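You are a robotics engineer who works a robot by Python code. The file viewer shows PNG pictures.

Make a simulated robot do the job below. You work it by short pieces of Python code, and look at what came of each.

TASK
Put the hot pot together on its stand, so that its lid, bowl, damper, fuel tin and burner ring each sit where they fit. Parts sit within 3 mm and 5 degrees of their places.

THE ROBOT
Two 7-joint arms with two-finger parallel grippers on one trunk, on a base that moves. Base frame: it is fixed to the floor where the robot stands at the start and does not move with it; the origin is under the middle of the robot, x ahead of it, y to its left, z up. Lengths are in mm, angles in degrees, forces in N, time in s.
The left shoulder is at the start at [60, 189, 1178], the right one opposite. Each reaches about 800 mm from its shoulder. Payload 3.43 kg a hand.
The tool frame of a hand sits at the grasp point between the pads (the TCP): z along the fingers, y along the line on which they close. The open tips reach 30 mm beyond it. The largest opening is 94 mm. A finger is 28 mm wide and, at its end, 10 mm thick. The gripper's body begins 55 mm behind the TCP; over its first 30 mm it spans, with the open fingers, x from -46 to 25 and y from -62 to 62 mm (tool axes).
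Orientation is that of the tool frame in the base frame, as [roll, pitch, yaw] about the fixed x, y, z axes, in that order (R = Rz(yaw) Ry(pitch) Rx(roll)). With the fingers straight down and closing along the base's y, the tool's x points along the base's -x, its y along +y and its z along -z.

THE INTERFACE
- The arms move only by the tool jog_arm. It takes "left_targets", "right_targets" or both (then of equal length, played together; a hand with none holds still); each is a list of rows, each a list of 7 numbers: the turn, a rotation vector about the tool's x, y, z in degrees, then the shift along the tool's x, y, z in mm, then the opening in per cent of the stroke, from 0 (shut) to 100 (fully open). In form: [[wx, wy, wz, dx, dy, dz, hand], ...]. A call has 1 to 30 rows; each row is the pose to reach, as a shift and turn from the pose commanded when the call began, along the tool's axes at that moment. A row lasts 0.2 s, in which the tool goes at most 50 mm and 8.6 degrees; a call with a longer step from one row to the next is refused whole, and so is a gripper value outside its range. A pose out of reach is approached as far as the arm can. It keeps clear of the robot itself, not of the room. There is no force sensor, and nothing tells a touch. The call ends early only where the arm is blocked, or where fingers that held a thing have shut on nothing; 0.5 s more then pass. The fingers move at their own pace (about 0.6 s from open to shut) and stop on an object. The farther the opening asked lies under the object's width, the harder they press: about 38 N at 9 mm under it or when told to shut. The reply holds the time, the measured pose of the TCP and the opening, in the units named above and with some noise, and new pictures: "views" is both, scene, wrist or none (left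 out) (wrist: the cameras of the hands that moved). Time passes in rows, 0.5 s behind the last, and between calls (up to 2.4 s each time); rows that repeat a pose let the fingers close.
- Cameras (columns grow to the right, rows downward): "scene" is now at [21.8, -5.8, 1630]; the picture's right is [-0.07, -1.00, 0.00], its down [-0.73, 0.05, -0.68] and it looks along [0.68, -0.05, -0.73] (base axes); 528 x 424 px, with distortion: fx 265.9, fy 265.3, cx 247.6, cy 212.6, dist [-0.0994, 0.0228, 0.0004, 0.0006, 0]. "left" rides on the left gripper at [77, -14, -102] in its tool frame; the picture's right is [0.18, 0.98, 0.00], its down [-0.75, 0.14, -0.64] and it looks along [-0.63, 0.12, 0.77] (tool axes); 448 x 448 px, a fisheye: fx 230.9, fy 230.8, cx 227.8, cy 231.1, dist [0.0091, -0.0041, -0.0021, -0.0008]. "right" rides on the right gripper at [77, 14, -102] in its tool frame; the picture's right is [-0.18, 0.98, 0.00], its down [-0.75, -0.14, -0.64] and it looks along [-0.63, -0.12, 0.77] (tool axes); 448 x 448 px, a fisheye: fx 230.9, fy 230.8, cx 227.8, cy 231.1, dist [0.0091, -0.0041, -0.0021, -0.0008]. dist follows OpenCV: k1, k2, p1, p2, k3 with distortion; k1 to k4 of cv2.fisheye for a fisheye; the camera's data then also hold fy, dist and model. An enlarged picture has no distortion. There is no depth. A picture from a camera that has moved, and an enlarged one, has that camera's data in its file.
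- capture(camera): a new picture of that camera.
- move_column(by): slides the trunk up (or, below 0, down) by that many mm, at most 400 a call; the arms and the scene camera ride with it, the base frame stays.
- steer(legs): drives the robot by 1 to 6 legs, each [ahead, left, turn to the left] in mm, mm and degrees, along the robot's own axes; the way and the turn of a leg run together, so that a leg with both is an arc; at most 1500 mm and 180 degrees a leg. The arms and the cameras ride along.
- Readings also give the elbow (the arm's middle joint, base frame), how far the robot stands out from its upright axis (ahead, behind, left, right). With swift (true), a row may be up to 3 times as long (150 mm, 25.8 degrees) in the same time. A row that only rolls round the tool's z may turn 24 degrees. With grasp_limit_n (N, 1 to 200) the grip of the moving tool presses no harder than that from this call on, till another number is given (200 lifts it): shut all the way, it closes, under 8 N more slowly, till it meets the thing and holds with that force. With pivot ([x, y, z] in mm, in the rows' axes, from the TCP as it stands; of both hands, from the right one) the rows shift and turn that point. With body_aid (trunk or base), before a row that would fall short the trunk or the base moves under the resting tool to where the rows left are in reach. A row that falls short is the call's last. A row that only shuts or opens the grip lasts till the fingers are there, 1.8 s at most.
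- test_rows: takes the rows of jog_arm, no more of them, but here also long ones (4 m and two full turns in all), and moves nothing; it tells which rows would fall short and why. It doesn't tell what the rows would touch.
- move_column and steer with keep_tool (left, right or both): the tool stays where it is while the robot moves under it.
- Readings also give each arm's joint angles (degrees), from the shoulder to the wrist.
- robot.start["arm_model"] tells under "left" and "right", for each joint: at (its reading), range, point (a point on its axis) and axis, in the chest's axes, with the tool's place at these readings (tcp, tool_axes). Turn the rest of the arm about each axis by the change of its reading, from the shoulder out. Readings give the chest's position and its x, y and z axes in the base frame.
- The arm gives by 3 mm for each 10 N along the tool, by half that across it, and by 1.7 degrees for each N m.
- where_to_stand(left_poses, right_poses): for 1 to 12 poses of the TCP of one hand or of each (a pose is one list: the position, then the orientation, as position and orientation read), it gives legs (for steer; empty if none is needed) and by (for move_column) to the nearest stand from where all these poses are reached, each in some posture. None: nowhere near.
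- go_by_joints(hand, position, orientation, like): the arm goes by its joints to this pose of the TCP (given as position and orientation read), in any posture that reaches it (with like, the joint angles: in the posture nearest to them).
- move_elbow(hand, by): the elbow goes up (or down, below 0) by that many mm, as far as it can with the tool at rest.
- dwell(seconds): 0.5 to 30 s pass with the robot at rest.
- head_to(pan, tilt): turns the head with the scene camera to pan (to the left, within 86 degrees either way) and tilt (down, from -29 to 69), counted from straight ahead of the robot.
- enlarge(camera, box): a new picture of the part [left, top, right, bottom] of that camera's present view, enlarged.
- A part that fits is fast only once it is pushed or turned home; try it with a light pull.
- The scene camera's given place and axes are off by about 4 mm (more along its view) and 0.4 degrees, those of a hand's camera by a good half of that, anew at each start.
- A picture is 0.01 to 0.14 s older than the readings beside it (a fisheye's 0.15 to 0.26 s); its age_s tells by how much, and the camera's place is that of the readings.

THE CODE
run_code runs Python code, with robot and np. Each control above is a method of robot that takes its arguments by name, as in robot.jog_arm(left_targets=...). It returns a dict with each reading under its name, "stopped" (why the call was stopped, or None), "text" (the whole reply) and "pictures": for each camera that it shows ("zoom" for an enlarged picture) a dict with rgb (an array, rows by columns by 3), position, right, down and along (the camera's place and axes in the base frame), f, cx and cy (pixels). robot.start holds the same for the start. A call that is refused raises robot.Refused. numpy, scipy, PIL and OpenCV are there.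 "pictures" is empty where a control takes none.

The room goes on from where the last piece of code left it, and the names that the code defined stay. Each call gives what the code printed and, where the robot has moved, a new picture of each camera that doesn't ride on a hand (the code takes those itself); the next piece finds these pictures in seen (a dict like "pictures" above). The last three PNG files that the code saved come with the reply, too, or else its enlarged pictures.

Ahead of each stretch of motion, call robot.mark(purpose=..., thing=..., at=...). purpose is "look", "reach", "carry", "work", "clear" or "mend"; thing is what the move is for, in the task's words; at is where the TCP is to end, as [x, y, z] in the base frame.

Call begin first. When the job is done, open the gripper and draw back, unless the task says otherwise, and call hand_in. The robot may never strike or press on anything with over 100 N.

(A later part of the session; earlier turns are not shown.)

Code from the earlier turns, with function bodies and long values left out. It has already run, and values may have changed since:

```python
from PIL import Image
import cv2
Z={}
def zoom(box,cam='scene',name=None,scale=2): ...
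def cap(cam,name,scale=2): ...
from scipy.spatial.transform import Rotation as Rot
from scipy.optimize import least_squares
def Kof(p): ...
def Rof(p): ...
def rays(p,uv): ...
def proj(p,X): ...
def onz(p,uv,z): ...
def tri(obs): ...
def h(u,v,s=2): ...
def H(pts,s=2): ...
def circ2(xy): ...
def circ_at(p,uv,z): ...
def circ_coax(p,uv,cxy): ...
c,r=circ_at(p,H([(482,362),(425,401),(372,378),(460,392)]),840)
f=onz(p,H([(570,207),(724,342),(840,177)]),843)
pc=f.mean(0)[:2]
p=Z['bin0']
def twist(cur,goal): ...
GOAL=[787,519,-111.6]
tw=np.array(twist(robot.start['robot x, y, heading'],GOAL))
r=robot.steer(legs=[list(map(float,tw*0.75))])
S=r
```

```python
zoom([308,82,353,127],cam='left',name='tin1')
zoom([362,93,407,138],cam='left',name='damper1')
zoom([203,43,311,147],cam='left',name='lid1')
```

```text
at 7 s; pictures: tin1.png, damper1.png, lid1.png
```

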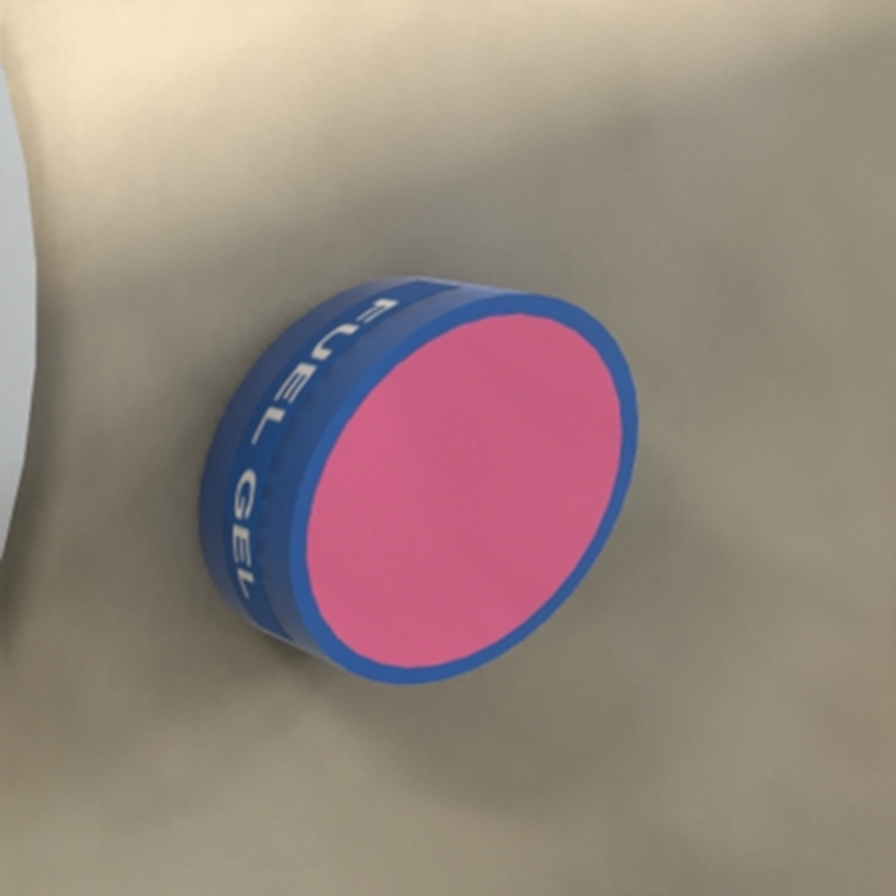

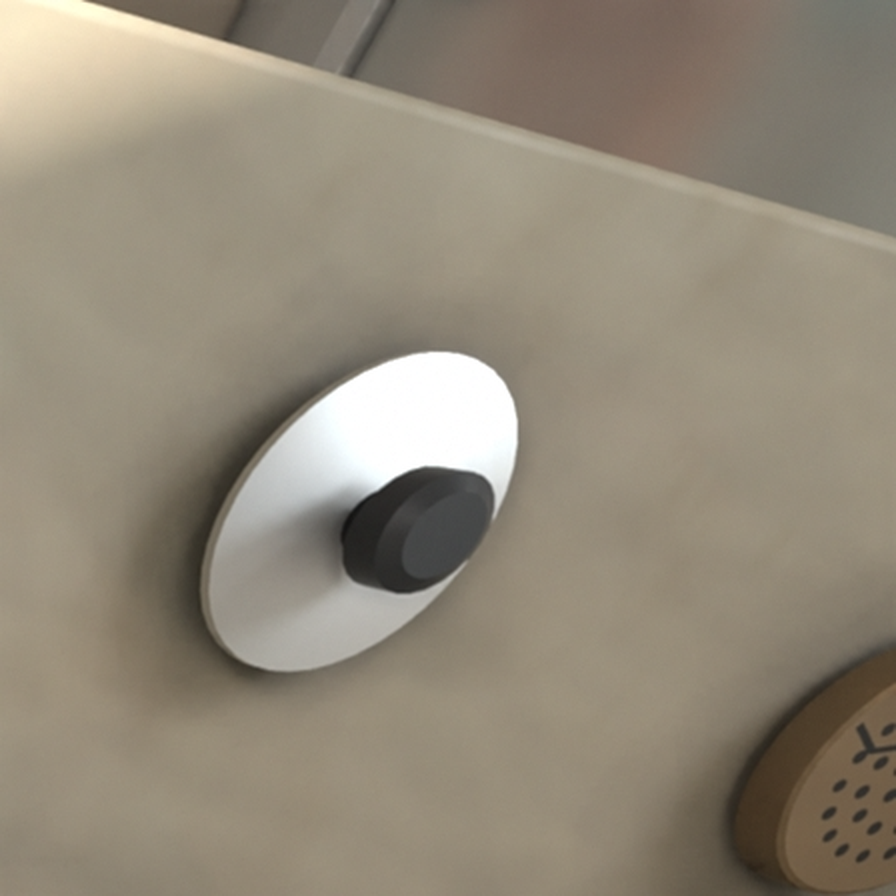

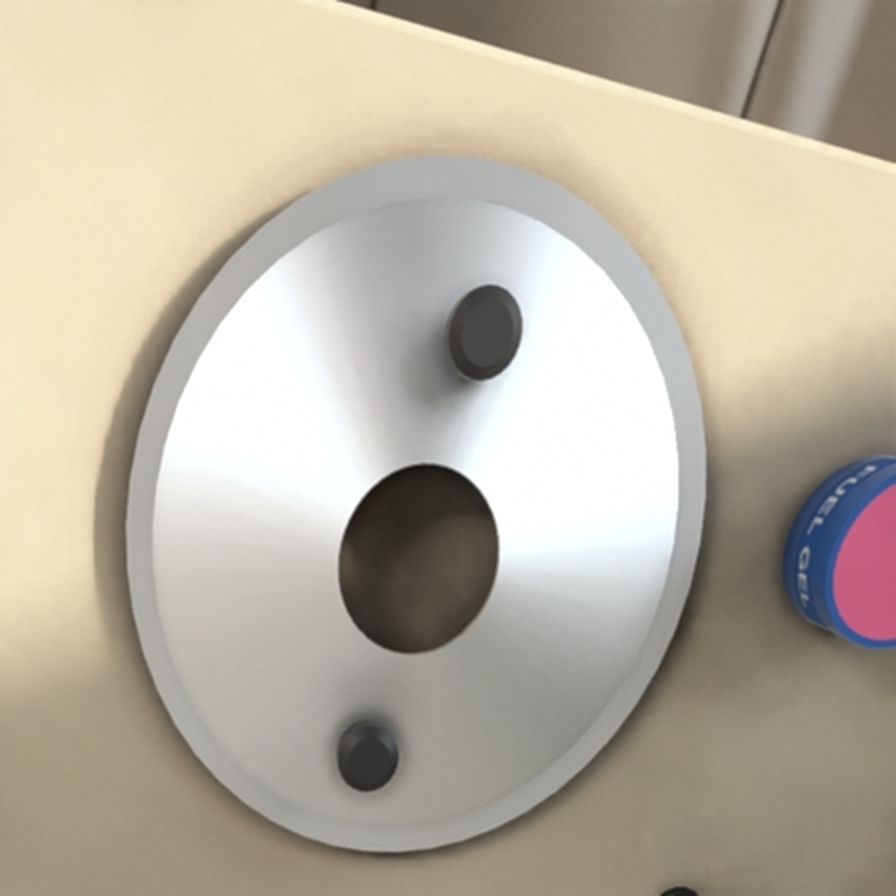

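```python
zoom([110,280,210,350],name='lid1s')
zoom([170,228,222,278],name='stand1s')
zoom([180,0,400,110],cam='right',name='base1')
```

```text
at 7 s; pictures: lid1s.png, stand1s.png, base1.png
```

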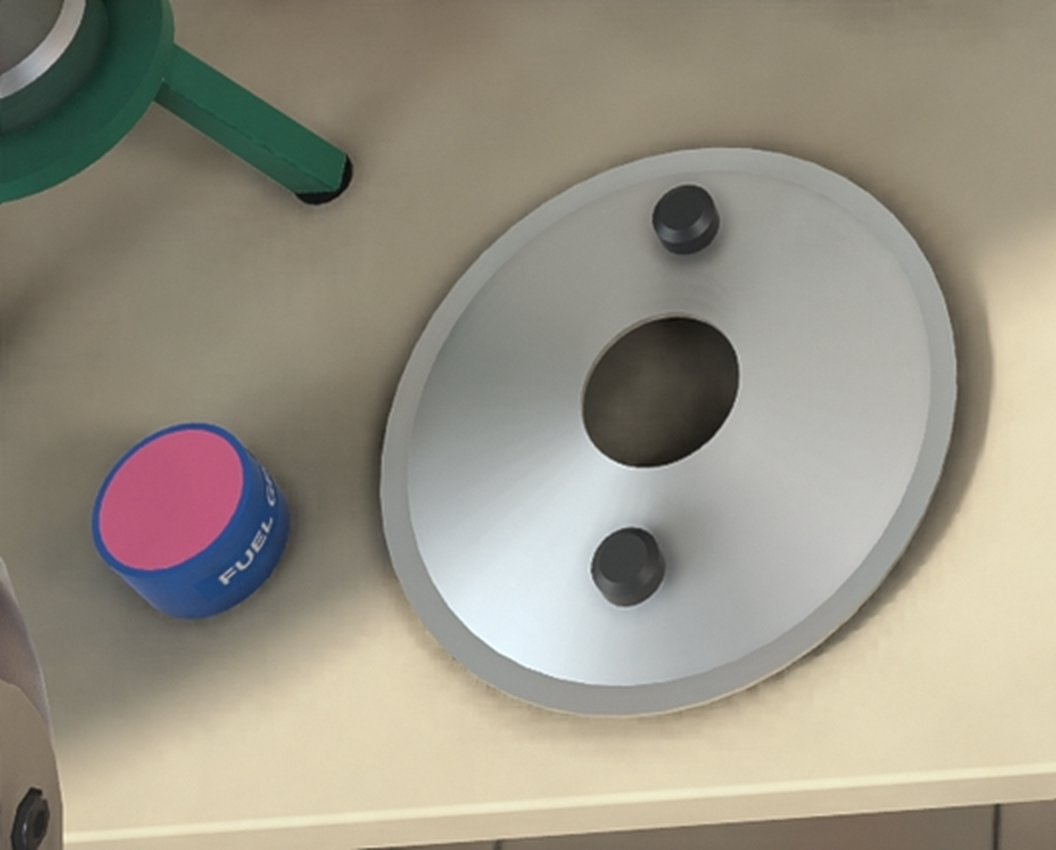

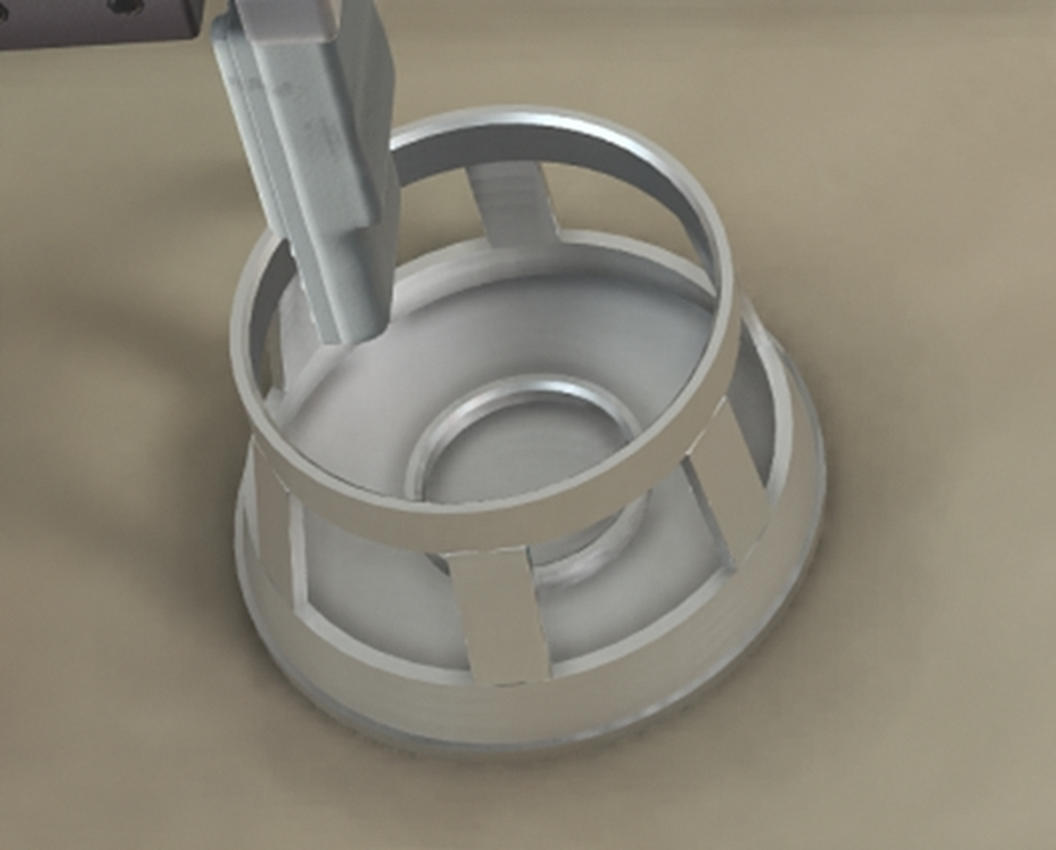

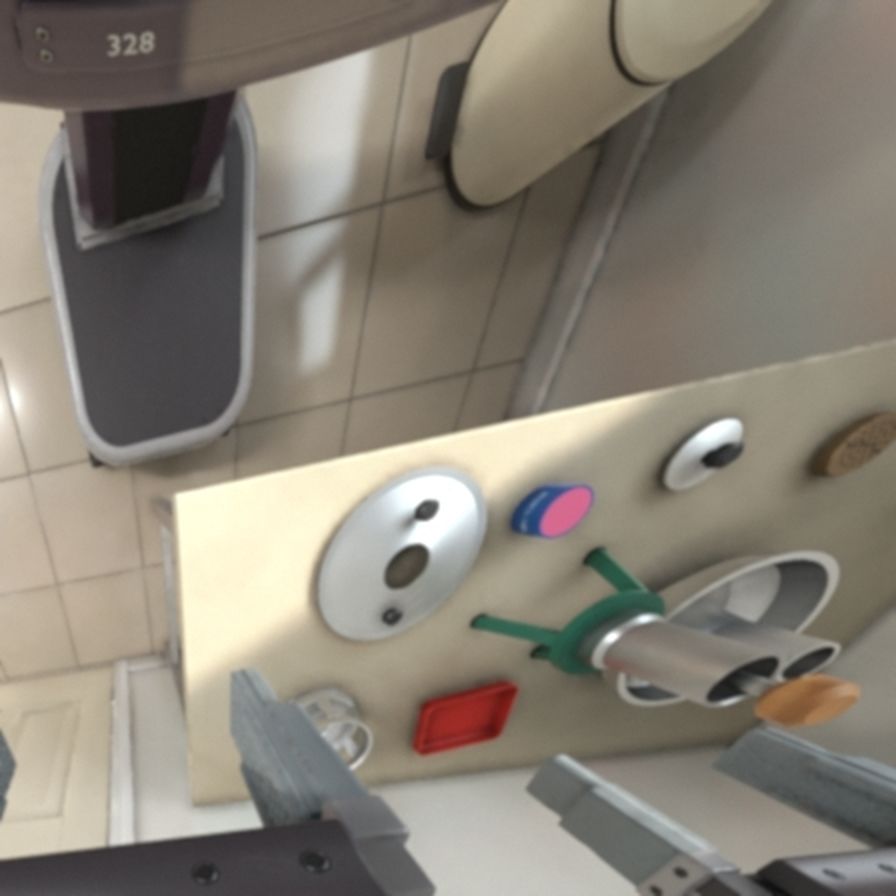

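```python
from scipy import ndimage as ndi
for n in ['stand1','bowl1','ring1','tin1','lid1','lid1s','stand1s']:
    p=Z[n]; print(n,p['position'],np.round(p['along'],4).tolist(),p['f'],p['cx'],p['cy'])
def circle(c,r,z,n=120,t=None):
    if t is None: t=np.linspace(0,2*np.pi,n,endpoint=False)
    return np.c_[c[0]+r*np.cos(t),c[1]+r*np.sin(t),np.full(len(t),z)]
def trace(p,uv=None,z=None,c=None,r=None,win=(2.5,1.5,1.0),n=160,thr=4,arc=None,tol=0.45):
    if uv is not None: c,r=circ_at(p,uv,z)
    img=ndi.gaussian_filter(p['rgb'].astype(float),(0.7,0.7,0)); Hh,W=img.shape[:2]
    t=np.linspace(0,2*np.pi,n,endpoint=False) if arc is None else np.radians(np.concatenate([np.linspace(a,b,max(5,int(n*(b-a)/360))) for a,b in arc]))
    for w in win:
        q=proj(p,circle(c,r,z,t=t)); q2=proj(p,circle(c,r,z,t=t+1e-3)); T=q2-q; T/=np.linalg.norm(T,axis=1)[:,None]; N=np.c_[-T[:,1],T[:,0]]
        s=np.arange(-w,w+1e-6,0.1)
        def samp(off):
            pts=q[:,None,:]+N[:,None,:]*(s[None,:,None]+off)
            return np.stack([ndi.map_coordinates(img[...,k],[pts[...,1],pts[...,0]],order=3,mode='nearest') for k in range(3)],-1)
        g=np.linalg.norm(samp(0.5)-samp(-0.5),axis=-1); i=g.argmax(1); gm=g.max(1)
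        e=q+N*s[i][:,None]
        ok=(i>0)&(i<len(s)-1)&(gm>thr)&(e[:,0]>2)&(e[:,1]>2)&(e[:,0]<W-3)&(e[:,1]<Hh-3)
        e=e[ok]; xy=onz(p,e,z)[:,:2]
        sc=np.abs(((proj(p,circle(c,r+0.1,z,t=t))-q)*N).sum(1))[ok]/0.1
        f=lambda x:(np.linalg.norm(xy-x[:2],axis=1)-x[2])*sc
        sol=least_squares(f,[c[0],c[1],r],loss='cauchy',f_scale=0.25); c=sol.x[:2]; r=sol.x[2]
        inl=np.abs(f(sol.x))<tol
    return dict(e=e[inl],c=c,r=r,z=z,n=int(inl.sum()))
E={}
def T(pic,feat,pts,z,**k):
    o=trace(Z[pic],H(pts),z,**k); E[(pic,feat)]=o; print(pic,feat,o['c'],round(o['r'],2),o['n']); return o
def show(pics,name='ov.png',s=2,extra=None):
    ims=[]
    for pic in pics:
        im=cv2.resize(Z[pic]['rgb'],None,fx=s,fy=s,interpolation=cv2.INTER_CUBIC)
        for (pp,f),o in E.items():
            if pp==pic:
                for u,v in o['e']: cv2.circle(im,(int(round((u+.5)*s-.5)),int(round((v+.5)*s-.5))),1,(255,0,0),-1)
        ims.append(im)
    hh=max(i.shape[0] for i in ims)
    Image.fromarray(np.hstack([np.pad(i,((0,hh-i.shape[0]),(0,0),(0,0))) for i in ims])).save(name)
T('stand0','stand_top',[(292,300),(769,300),(530,133),(530,470)],923)
T('stand1','stand_top',[(163,570),(694,600),(420,364),(430,808)],923)
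T('stand1s','stand_top',[(229,345),(734,280),(520,105),(440,514)],923)
T('stand0','stand_base',[(247,520),(806,520),(527,733),(330,668),(730,663)],843)
T('stand1','stand_base',[(161,385),(747,420),(440,140),(230,215),(660,225)],843)
T('stand1s','stand_base',[(234,535),(826,470),(500,749),(320,690),(740,640)],843)
T('lid0','tin_top',[(356,300),(463,288),(412,260),(408,326)],882)
T('tin1','tin_top',[(306,550),(622,430),(520,314),(410,667)],882)
T('lid1s','tin_top',[(99,522),(243,478),(195,430),(145,570)],882)
T('lid0','lid_rim',[(752,565),(540,421),(505,773),(310,515),(680,705),(680,460)],846)
T('lid1','lid_rim',[(127,530),(706,480),(445,155),(390,852)],846)
T('lid1s','lid_rim',[(381,490),(957,375),(725,148),(615,716)],846)
T('lid0','lid_hole',[(433,560),(568,548),(505,507),(495,602)],865)
T('lid1','lid_hole',[(338,565),(499,550),(425,463),(412,654)],865)
T('lid1s','lid_hole',[(582,405),(739,375),(678,313),(645,467)],865)
T('bowl0','ring_top',[(315,259),(401,253),(358,235),(358,278)],870)
T('ring1','ring_top',[(490,555),(739,440),(695,410),(535,590),(600,440),(650,550)],870)
T('bowl0','ring_flange',[(293,293),(431,285),(362,323),(410,258)],855)
T('ring1','ring_flange',[(352,565),(745,375),(670,325),(420,615),(500,385)],855)
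T('bowl0','chim_top',[(595,222),(727,217),(660,186),(660,253)],1000)
T('bowl1','chim_top',[(658,612),(615,589),(540,703),(520,628),(620,665)],1000)
T('bowl0','bowl_rim',[(414,440),(946,420),(745,288),(680,574),(870,525),(880,330)],905)
T('bowl1','bowl_rim',[(736,370),(575,248),(114,605),(255,716),(270,362),(650,545)],905)
T('bowl0','damper_rim',[(70,782),(239,770),(150,828),(185,726),(210,812)],850)
T('damper1','damper_rim',[(208,590),(518,430),(440,351),(285,671),(300,415)],850)
show(['stand1','stand1s'],'o1.png');show(['bowl0','bowl1'],'o2.png');show(['lid1s','damper1'],'o3.png')
```

```text
stand1 [ 704.2  211.4 1359.8] [0.1896, -0.6116, -0.7681] 1144.4 332.1 428.0
bowl1 [ 704.2  211.4 1359.8] [0.1896, -0.6116, -0.7681] 697.6 -387.8 346.5
ring1 [ 704.2  211.4 1359.8] [0.1896, -0.6116, -0.7681] 1295.9 -1458.5 645.7
tin1 [ 704.2  211.4 1359.8] [0.1896, -0.6116, -0.7681] 1279.4 -484.7 1094.4
lid1 [ 704.2  211.4 1359.8] [0.1896, -0.6116, -0.7681] 603.2 115.8 678.5
lid1s [ 501.7  528.8 1779.6] [0.0307, -0.6784, -0.734] 1308.2 714.3 -312.1
stand1s [ 501.7  528.8 1779.6] [0.0307, -0.6784, -0.734] 2211.2 698.1 -128.4
stand0 stand_top [744.2 -68.3] 58.98 160
stand1 stand_top [738.6 -80.4] 59.9 159
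stand1s stand_top [745.6 -74.2] 58.85 144
stand0 stand_base [743.  -68.1] 73.13 100
stand1 stand_base [738.5 -79. ] 74.01 96
stand1s stand_base [746.  -75.3] 72.65 47
lid0 tin_top [935.  234.4] 22.92 160
tin1 tin_top [933.7 227.2] 23.18 160
lid1s tin_top [937.2 228.7] 22.93 160
lid0 lid_rim [785.8 185.2] 100.77 109
lid1 lid_rim [781.6 176.9] 101.75 160
lid1s lid_rim [787.8 178.7] 100.28 126
lid0 lid_hole [786.8 185.1] 27.26 145
lid1 lid_hole [781.6 177.1] 27.43 159
lid1s lid_hole [787.6 179.3] 26.57 107
bowl0 ring_top [1418.8  225.9] 18.09 140
ring1 ring_top [1425.9  219.6] 18.35 157
bowl0 ring_flange [1422.   226.5] 29.58 125
ring1 ring_flange [1428.4  219.6] 29.95 123
bowl0 chim_top [1198.4   79.3] 23.57 160
bowl1 chim_top [1206.9   74.1] 23.81 112
bowl0 bowl_rim [1219.5   81. ] 101.89 109
bowl1 bowl_rim [1221.    70.2] 103.63 107
bowl0 damper_rim [1083.9  276.3] 31.69 68
damper1 damper_rim [1085.2  269.3] 30.49 152
at 7 s; pictures: o1.png, o2.png, o3.png
```

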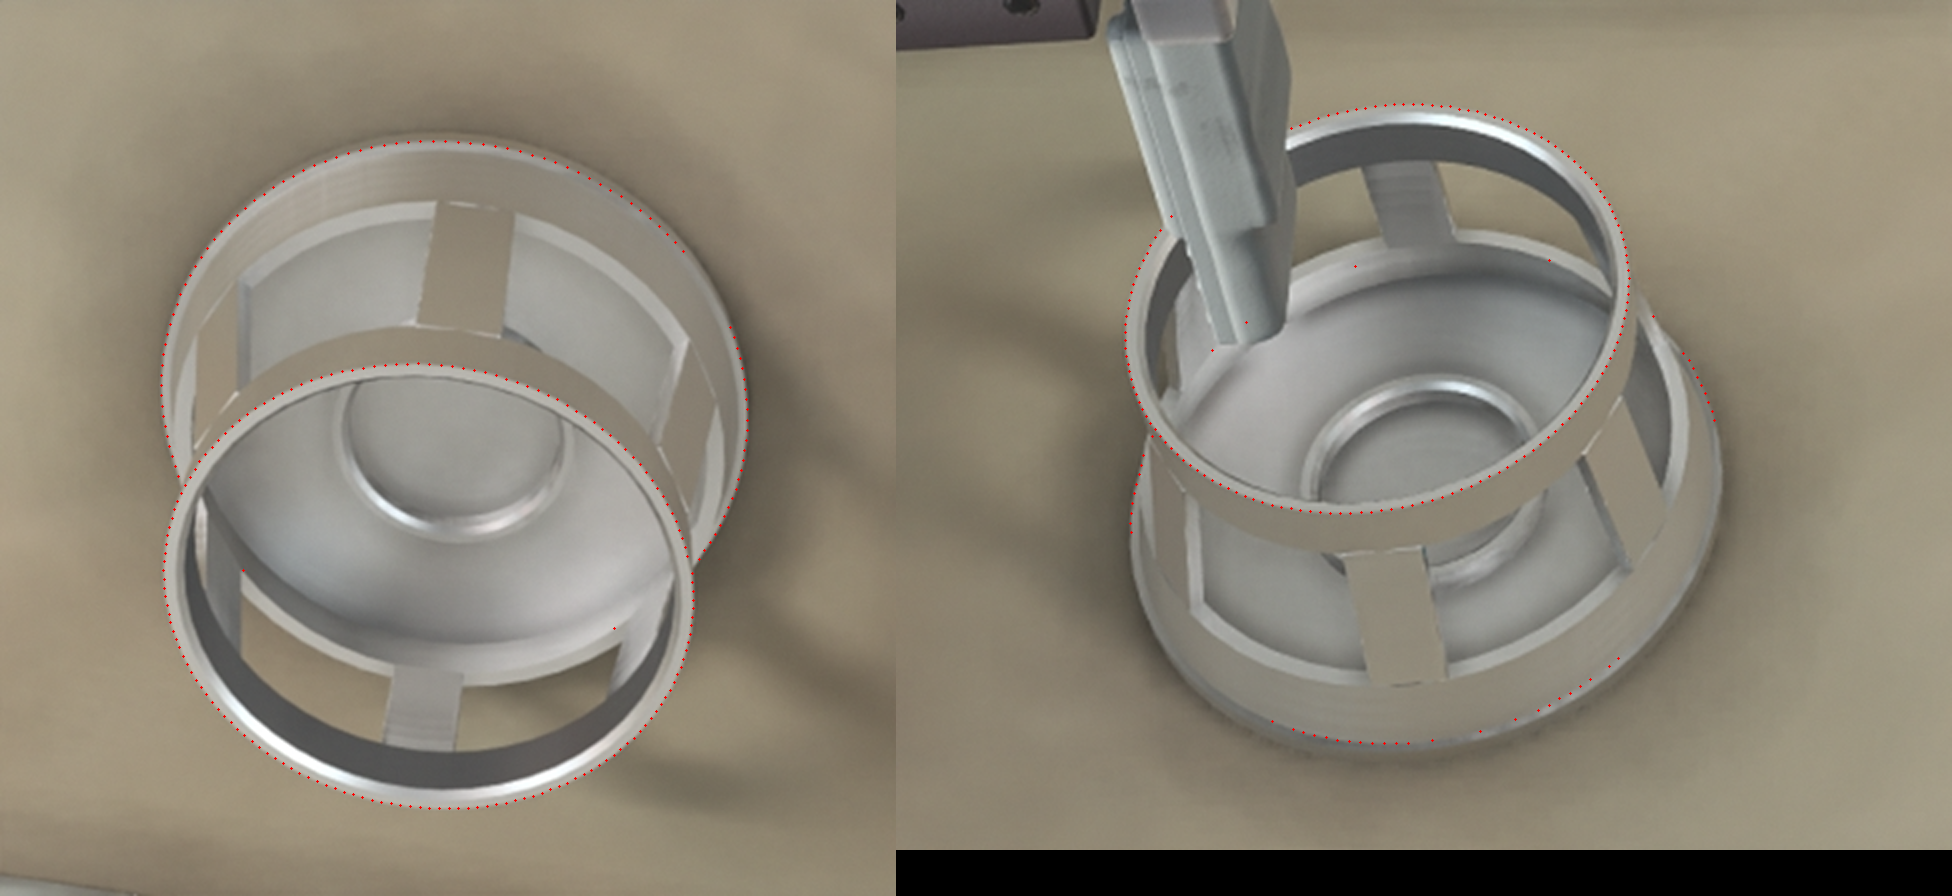

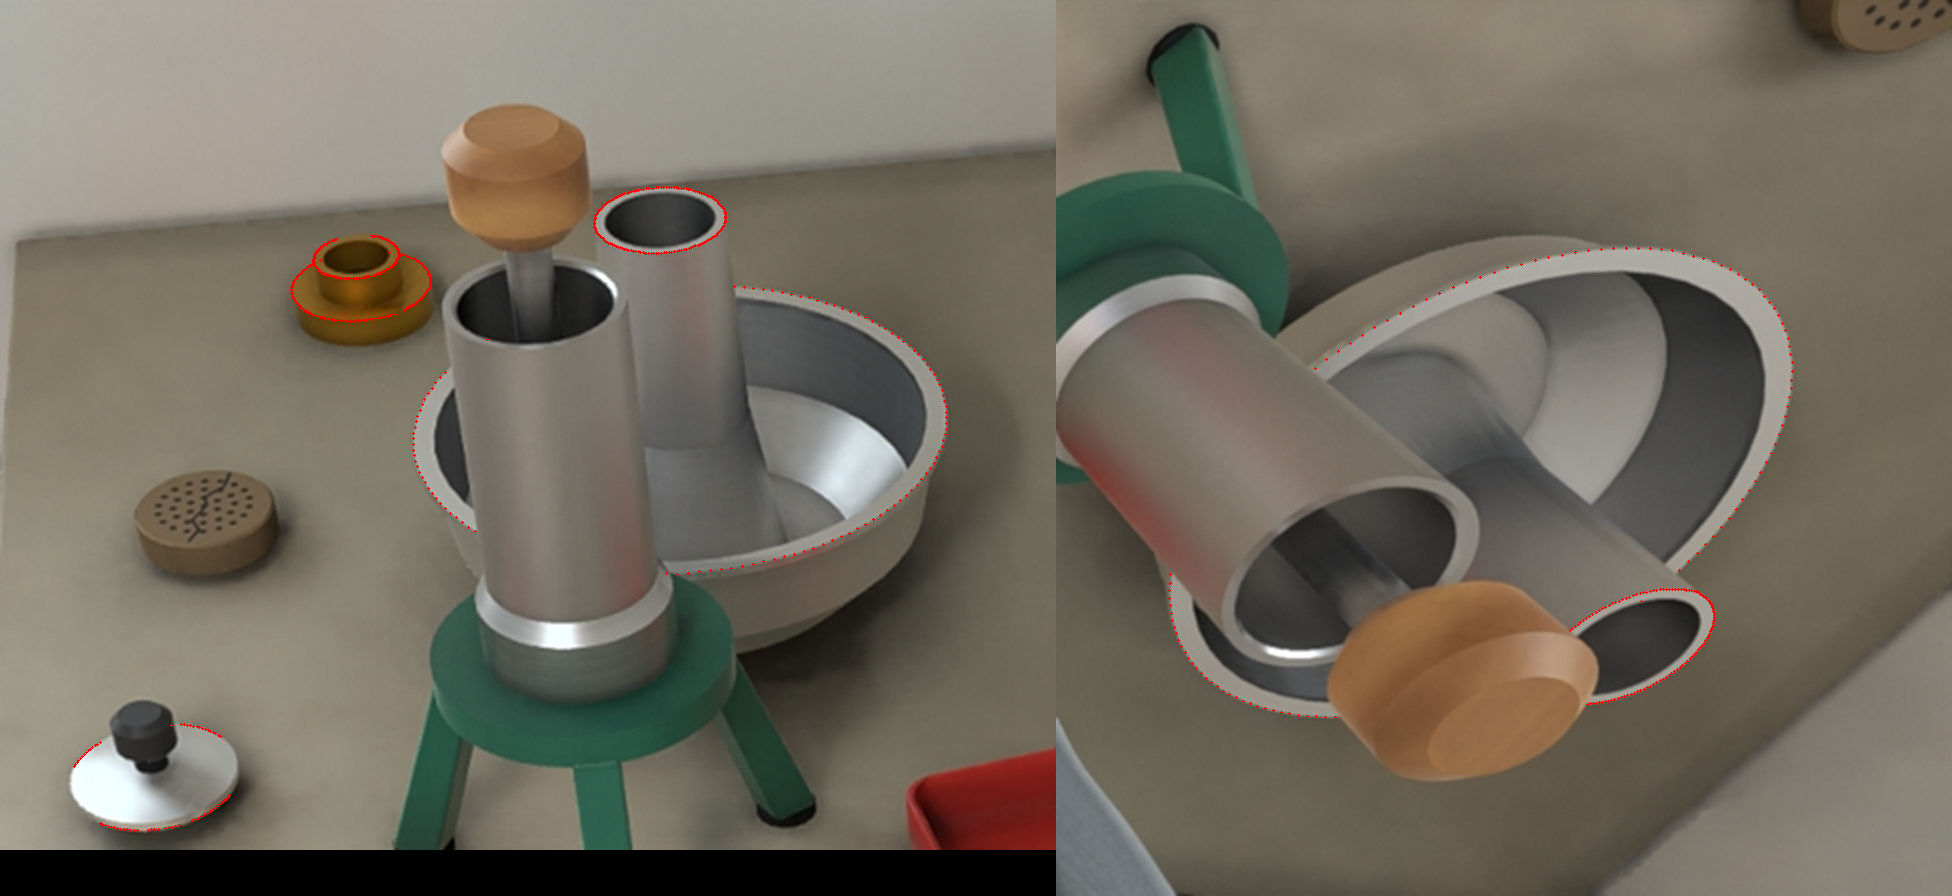

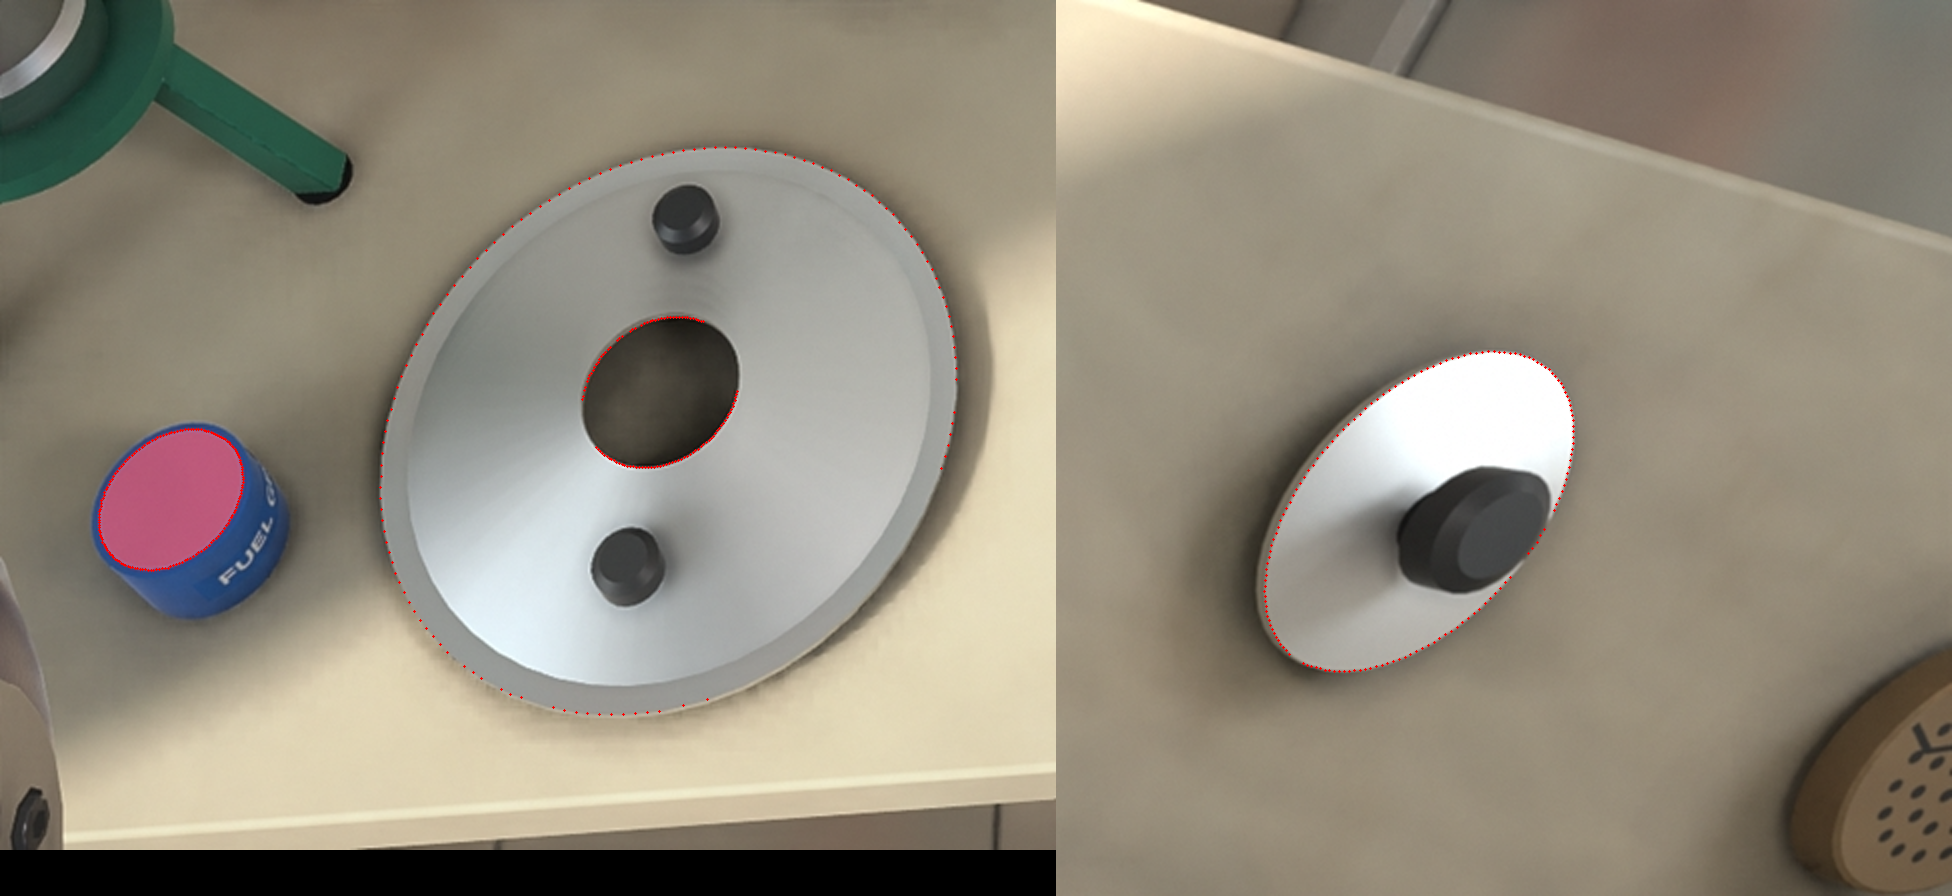

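```python
p=Z['base1']
print('pedal',onz(p,H([(426,157),(443,68)]),30),'bin top',onz(p,H([(612,30),(630,75)]),400),'leg',onz(p,H([(153,497),(168,498)]),0))
print('base wheels',onz(p,H([(92,466),(230,436)]),30),'base top',onz(p,H([(120,463),(215,440),(255,300),(50,290),(250,110)]),280))
r=robot.capture(camera='left'); print(r.keys(), r['text'])
AM=robot.start['arm_model']['left']
def fk(q,frames=False):
    R=np.eye(3); t=np.zeros(3); pts=[]
    for i in range(7):
        a=np.array(AM['axis'][i]); a=a/np.linalg.norm(a); pt=np.array(AM['point'][i]); pts.append(R@pt+t)
        Ri=Rot.from_rotvec(a*np.radians(q[i]-AM['at'][i])).as_matrix()
        t=R@(pt-Ri@pt)+t; R=R@Ri
    out=(R@np.array(AM['tcp'])+t, R@np.array(AM['tool_axes']).T)
    return out+(np.array(pts),) if frames else out
RG=np.array(AM['range'])
def Rt(yaw): return Rot.from_euler('xyz',[180,0,yaw],degrees=True).as_matrix()
def ik(pos,R,base,zc=1328):
    Rb=Rot.from_euler('z',base[2],degrees=True).as_matrix(); pc=Rb.T@(np.array(pos)-[base[0],base[1],zc]); Rc=Rb.T@R
    j1=np.degrees(np.arctan2(pc[1]-189,pc[0]-59)); yaw=np.degrees(np.arctan2(-Rc[1,0],-Rc[0,0]))
    q0=np.clip([j1,40,35,80,0,25,(yaw-j1+180)%360-180],RG[:,0]+1,RG[:,1]-1)
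    def f(q):
        p_,R_=fk(q); return np.r_[p_-pc,300*Rot.from_matrix(R_@Rc.T).as_rotvec(),0.01*(q-q0)]
    s=least_squares(f,q0,bounds=(RG[:,0],RG[:,1])); return s.x,round(float(np.linalg.norm(s.fun[:6])),1),round(float(np.hypot(pc[0]-59,pc[1]-189)))
for base in ([787,519,-111.6],[775,500,-100]):
  print(base)
  for n,pos,yaw in [('tin',[935,228,880],96),('tin up',[935,228,1000],96),('stand',[742,-76,885],70),('stand up',[742,-76,1160],70),('ring',[1425,220,885],165),('bowl',[1195,75,1010],130),('lid',[778,240,890],20),('lid up',[778,240,1130],20),('damper',[1085,270,890],140),('damper up',[1085,270,1130],140)]:
    print(' ',n,ik(pos,Rt(yaw),base))
```

```text
pedal [[1070.2  744.7   30. ]
 [1059.6  835.4   30. ]] bin top [[1097.9  700.2  400. ]
 [1146.7  667.   400. ]] leg [[512.5 230.7   0. ]
 [558.6 225.1   0. ]]
base wheels [[335.2 314.9  30. ]
 [724.6 351.9  30. ]] base top [[415.9 311.6 280. ]
 [634.9 336.6 280. ]
 [691.9 531.6 280. ]
 [299.  570.  280. ]
 [651.5 723.2 280. ]]
dict_keys(['stopped', 'text', 'taken', 'pictures']) taken
[787, 519, -111.6]
  tin (array([ 19.6,  45.8,  67.1,  91.5,   0. , -24.3,   7.9]), 0.0, 167)
  tin up (array([ 19.6,  18.9,  60.6, 117.7,   0.1, -17.2,   7.9]), 0.0, 167)
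  stand (array([-1.3, 88. , 11.8, 39.9,  0. , 40.4,  2.9]), 0.0, 511)
  stand up (array([-1.3, 47.6, 10. , 67.5,  0. , 55. ,  2.9]), 0.0, 511)
  ring (array([91.8, 89.3, 10.5, 38.7, -0.1, 41.6,  4.9]), 0.0, 515)
  bowl (array([60.1, 41.7, 35.5, 79.2, -0.1, 23.7,  1.6]), 0.0, 408)
  lid (array([-24.9,  45.5,  59.4,  89.4,  -0.1, -14.3, -23.4]), 0.0, 225)
  lid up (array([-24.8,  -0. ,  38.9, 127.4,   0.1,  13.9, -23.7]), 0.0, 225)
  damper (array([ 70.8,  44. ,  63.9,  92.1,   0.2, -20. ,   0.7]), 0.0, 190)
  damper up (array([ 70.7,  -3.6,  39.2, 134.6,  -0.3,   9.7,   1.2]), 0.0, 190)
[775, 500, -100]
  tin (array([  5.1,  46.1,  65.1,  90.6,   0. , -21.7,  10.9]), 0.0, 182)
  tin up (array([  5.1,  19.7,  58.9, 115.9,   0. , -14.4,  10.9]), 0.0, 182)
  stand (array([-13.3,  95.5,   4.8,  33.1,   0. ,  46.6,   3.3]), 0.0, 528)
  stand up (array([-13.3,  60.5, -12.2,  76. ,   0. ,  55. ,   3.2]), 5.2, 528)
  ring (array([78.3, 87.8, 11.9, 40.1, -0.1, 40.3,  6.8]), 0.0, 510)
  bowl (array([46.2, 42.6, 34.8, 78. , -0.1, 24.6,  3.9]), 0.0, 414)
  lid (array([-35.6,  46.4,  57.2,  87.8,  -0.2, -11.4, -24.2]), 0.0, 242)
  lid up (array([-35.5,   1.9,  38.6, 123.7,   0.1,  15.9, -24.6]), 0.0, 242)
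  damper (array([ 54. ,  44.1,  63.6,  91.9,   0.1, -19.5,   5.8]), 0.0, 193)
  damper up (array([ 54. ,  -3.3,  39.2, 134. ,  -0.3,  10.1,   6.3]), 0.0, 193)
at 7 s; pictures: none, as the robot has not moved
```

```python
tw=twist(S['robot x, y, heading'],GOAL); print(tw)
robot.mark(purpose='reach',thing='fuel tin',at=[935,228,885])
r=robot.steer(legs=[tw]); print(r['stopped'],r['text']); S=r
cap('left','left2');cap('right','right2')
```

```text
[-5.6269696282473, 287.28292761832057, -28.39999999999999]
None time_s: 9.2
left_position: [782.3, 50.6, 1259.2]
left_orientation: [179.9, -0.2, 68.5]
left_grip_width: 93.9
left_joint angles: [-2.5, 14.1, 14.1, 100.4, 0.1, 51.5, 2.3]
left_elbow: [880.4, 265.5, 1608.2]
right_position: [539.4, 270.0, 1304.1]
right_orientation: [179.9, -0.1, 68.6]
right_grip_width: 94.0
right_joint angles: [-11.8, -5.6, 9.2, 122.5, 0.0, 54.0, 11.8]
right_elbow: [582.0, 503.5, 1641.0]
trunk travel left (down, up): [-900.0, 90.0]
robot x, y, heading: [784.8, 524.0, -111.5]
stands out: [484.0, 247.0, 254.0, 269.0]
chest position: [781.8, 519.9, 1327.3]
chest axes: [[-0.365, -0.931, -0.0012], [0.931, -0.365, 0.0023], [-0.0026, -0.0002, 1.0]]
head pan, tilt: [-4.2, 47.2]
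at 9 s; pictures: scene, left2.png, right2.png
```

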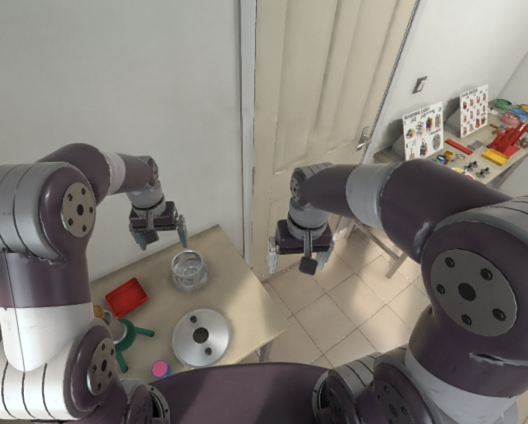

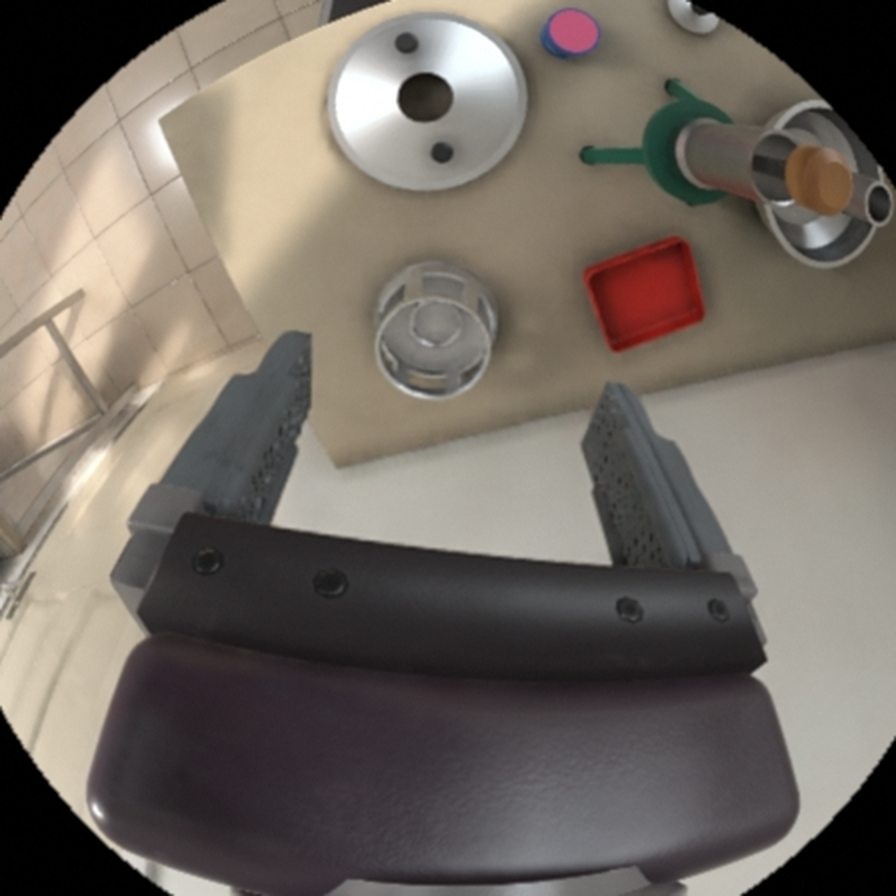

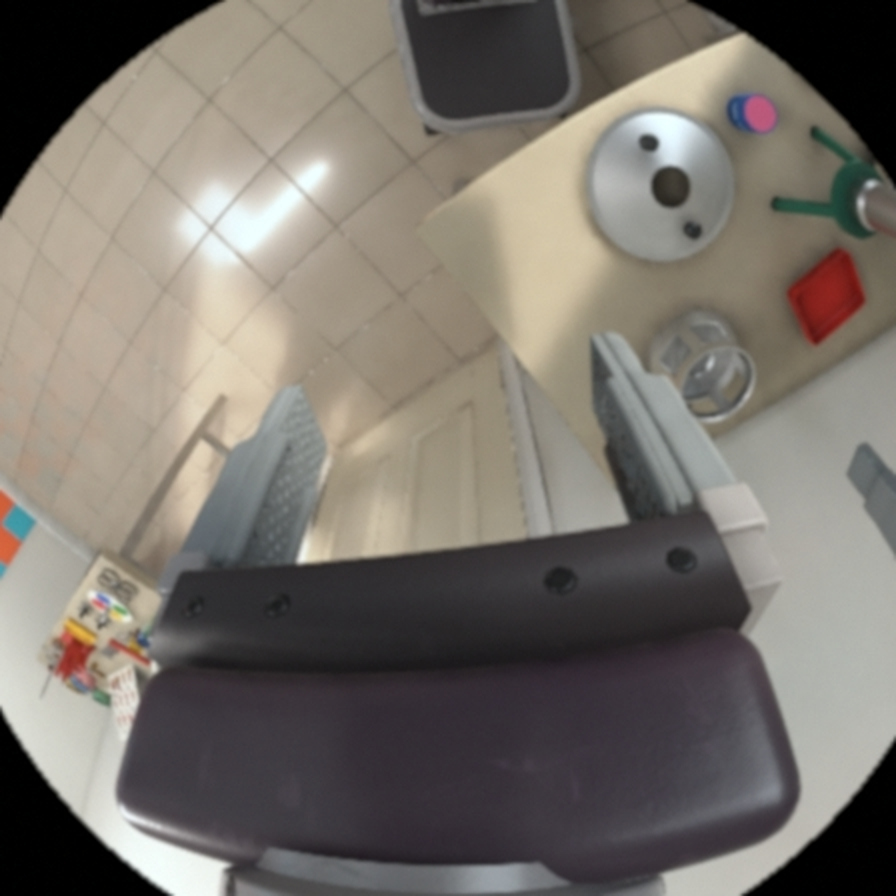

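```python
META={}
for n in ['stand0','lid0','bowl0']: META[n]=('scene',0,'s0')
for n in ['stand1','bowl1','ring1','tin1','lid1','damper1']: META[n]=('left',1,'l1')
for n in ['lid1s','stand1s']: META[n]=('scene',1,'s1')
def zoom_at(cam,pts,name,shot,margin=1.15,minw=30,stand=2):
    p=robot.capture(camera=cam)['pictures'][cam]; uv=proj(p,pts); Hh,W=p['rgb'].shape[:2]
    lo,hi=uv.min(0),uv.max(0); c=(lo+hi)/2; hw=np.maximum((hi-lo)/2*margin,minw/2)
    box=[int(max(0,c[0]-hw[0])),int(max(0,c[1]-hw[1])),int(min(W,c[0]+hw[0]+1)),int(min(Hh,c[1]+hw[1]+1))]
    META[name]=(cam,stand,shot); return zoom(box,cam=cam,name=name)
def cyl(c,r,z0,z1): return np.r_[circle(c,r,z0,16),circle(c,r,z1,16)]
for cam,sh in [('scene','s2'),('right','r2'),('left','l2')]:
    zoom_at(cam,cyl([785,178],102,840,880),'lid_'+sh,sh)
    zoom_at(cam,cyl([935,228],30,840,885),'tin_'+sh,sh)
    zoom_at(cam,cyl([742,-76],75,840,925),'stand_'+sh,sh)
zoom_at('left',np.r_[cyl([1195,75],102,900,920),cyl([1195,75],25,1000,1010)],'bowl_l2','l2')
```

```text
at 9 s; pictures: tin_l2.png, stand_l2.png, bowl_l2.png
```

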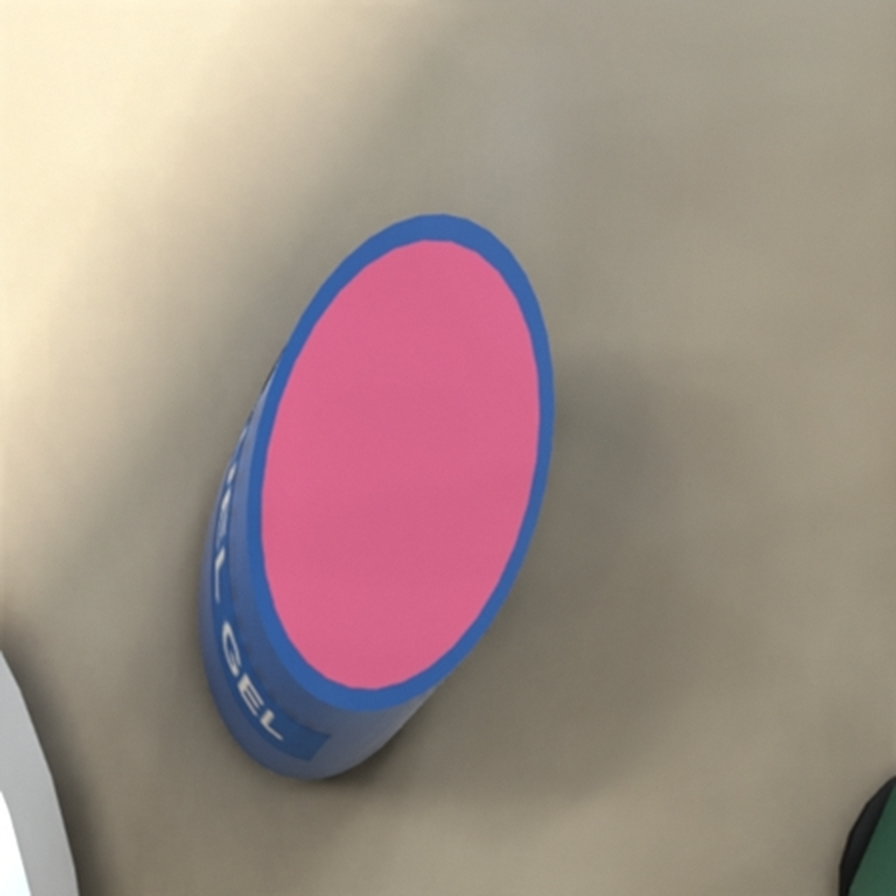

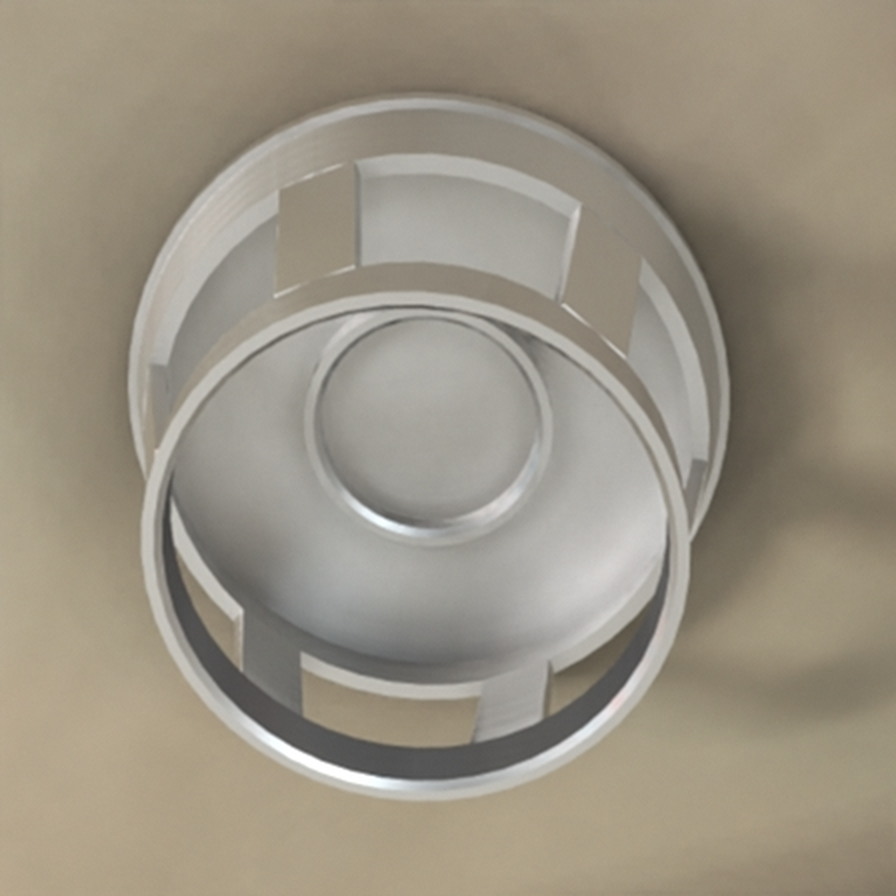

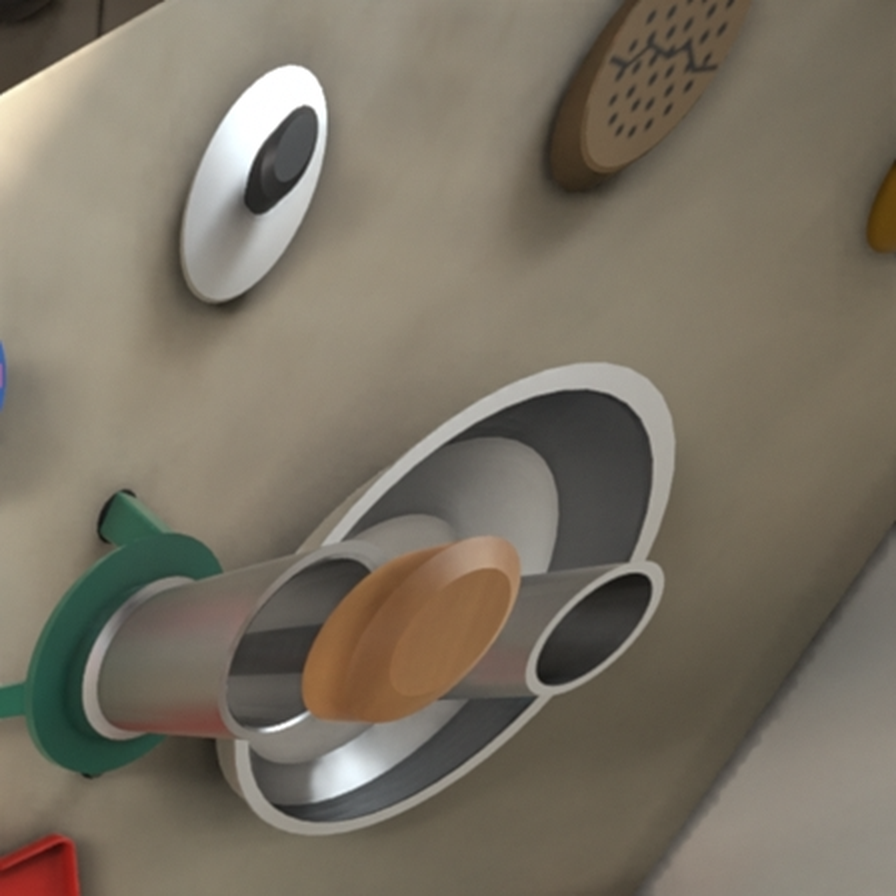

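```python
show(['stand_s2','stand_r2'],'o1.png');show(['lid_s2','lid_r2'],'o2.png');show(['tin_s2','tin_r2','lid_l2'],'o3.png',s=1)
```

```text
at 9 s; pictures: o1.png, o2.png, o3.png
```

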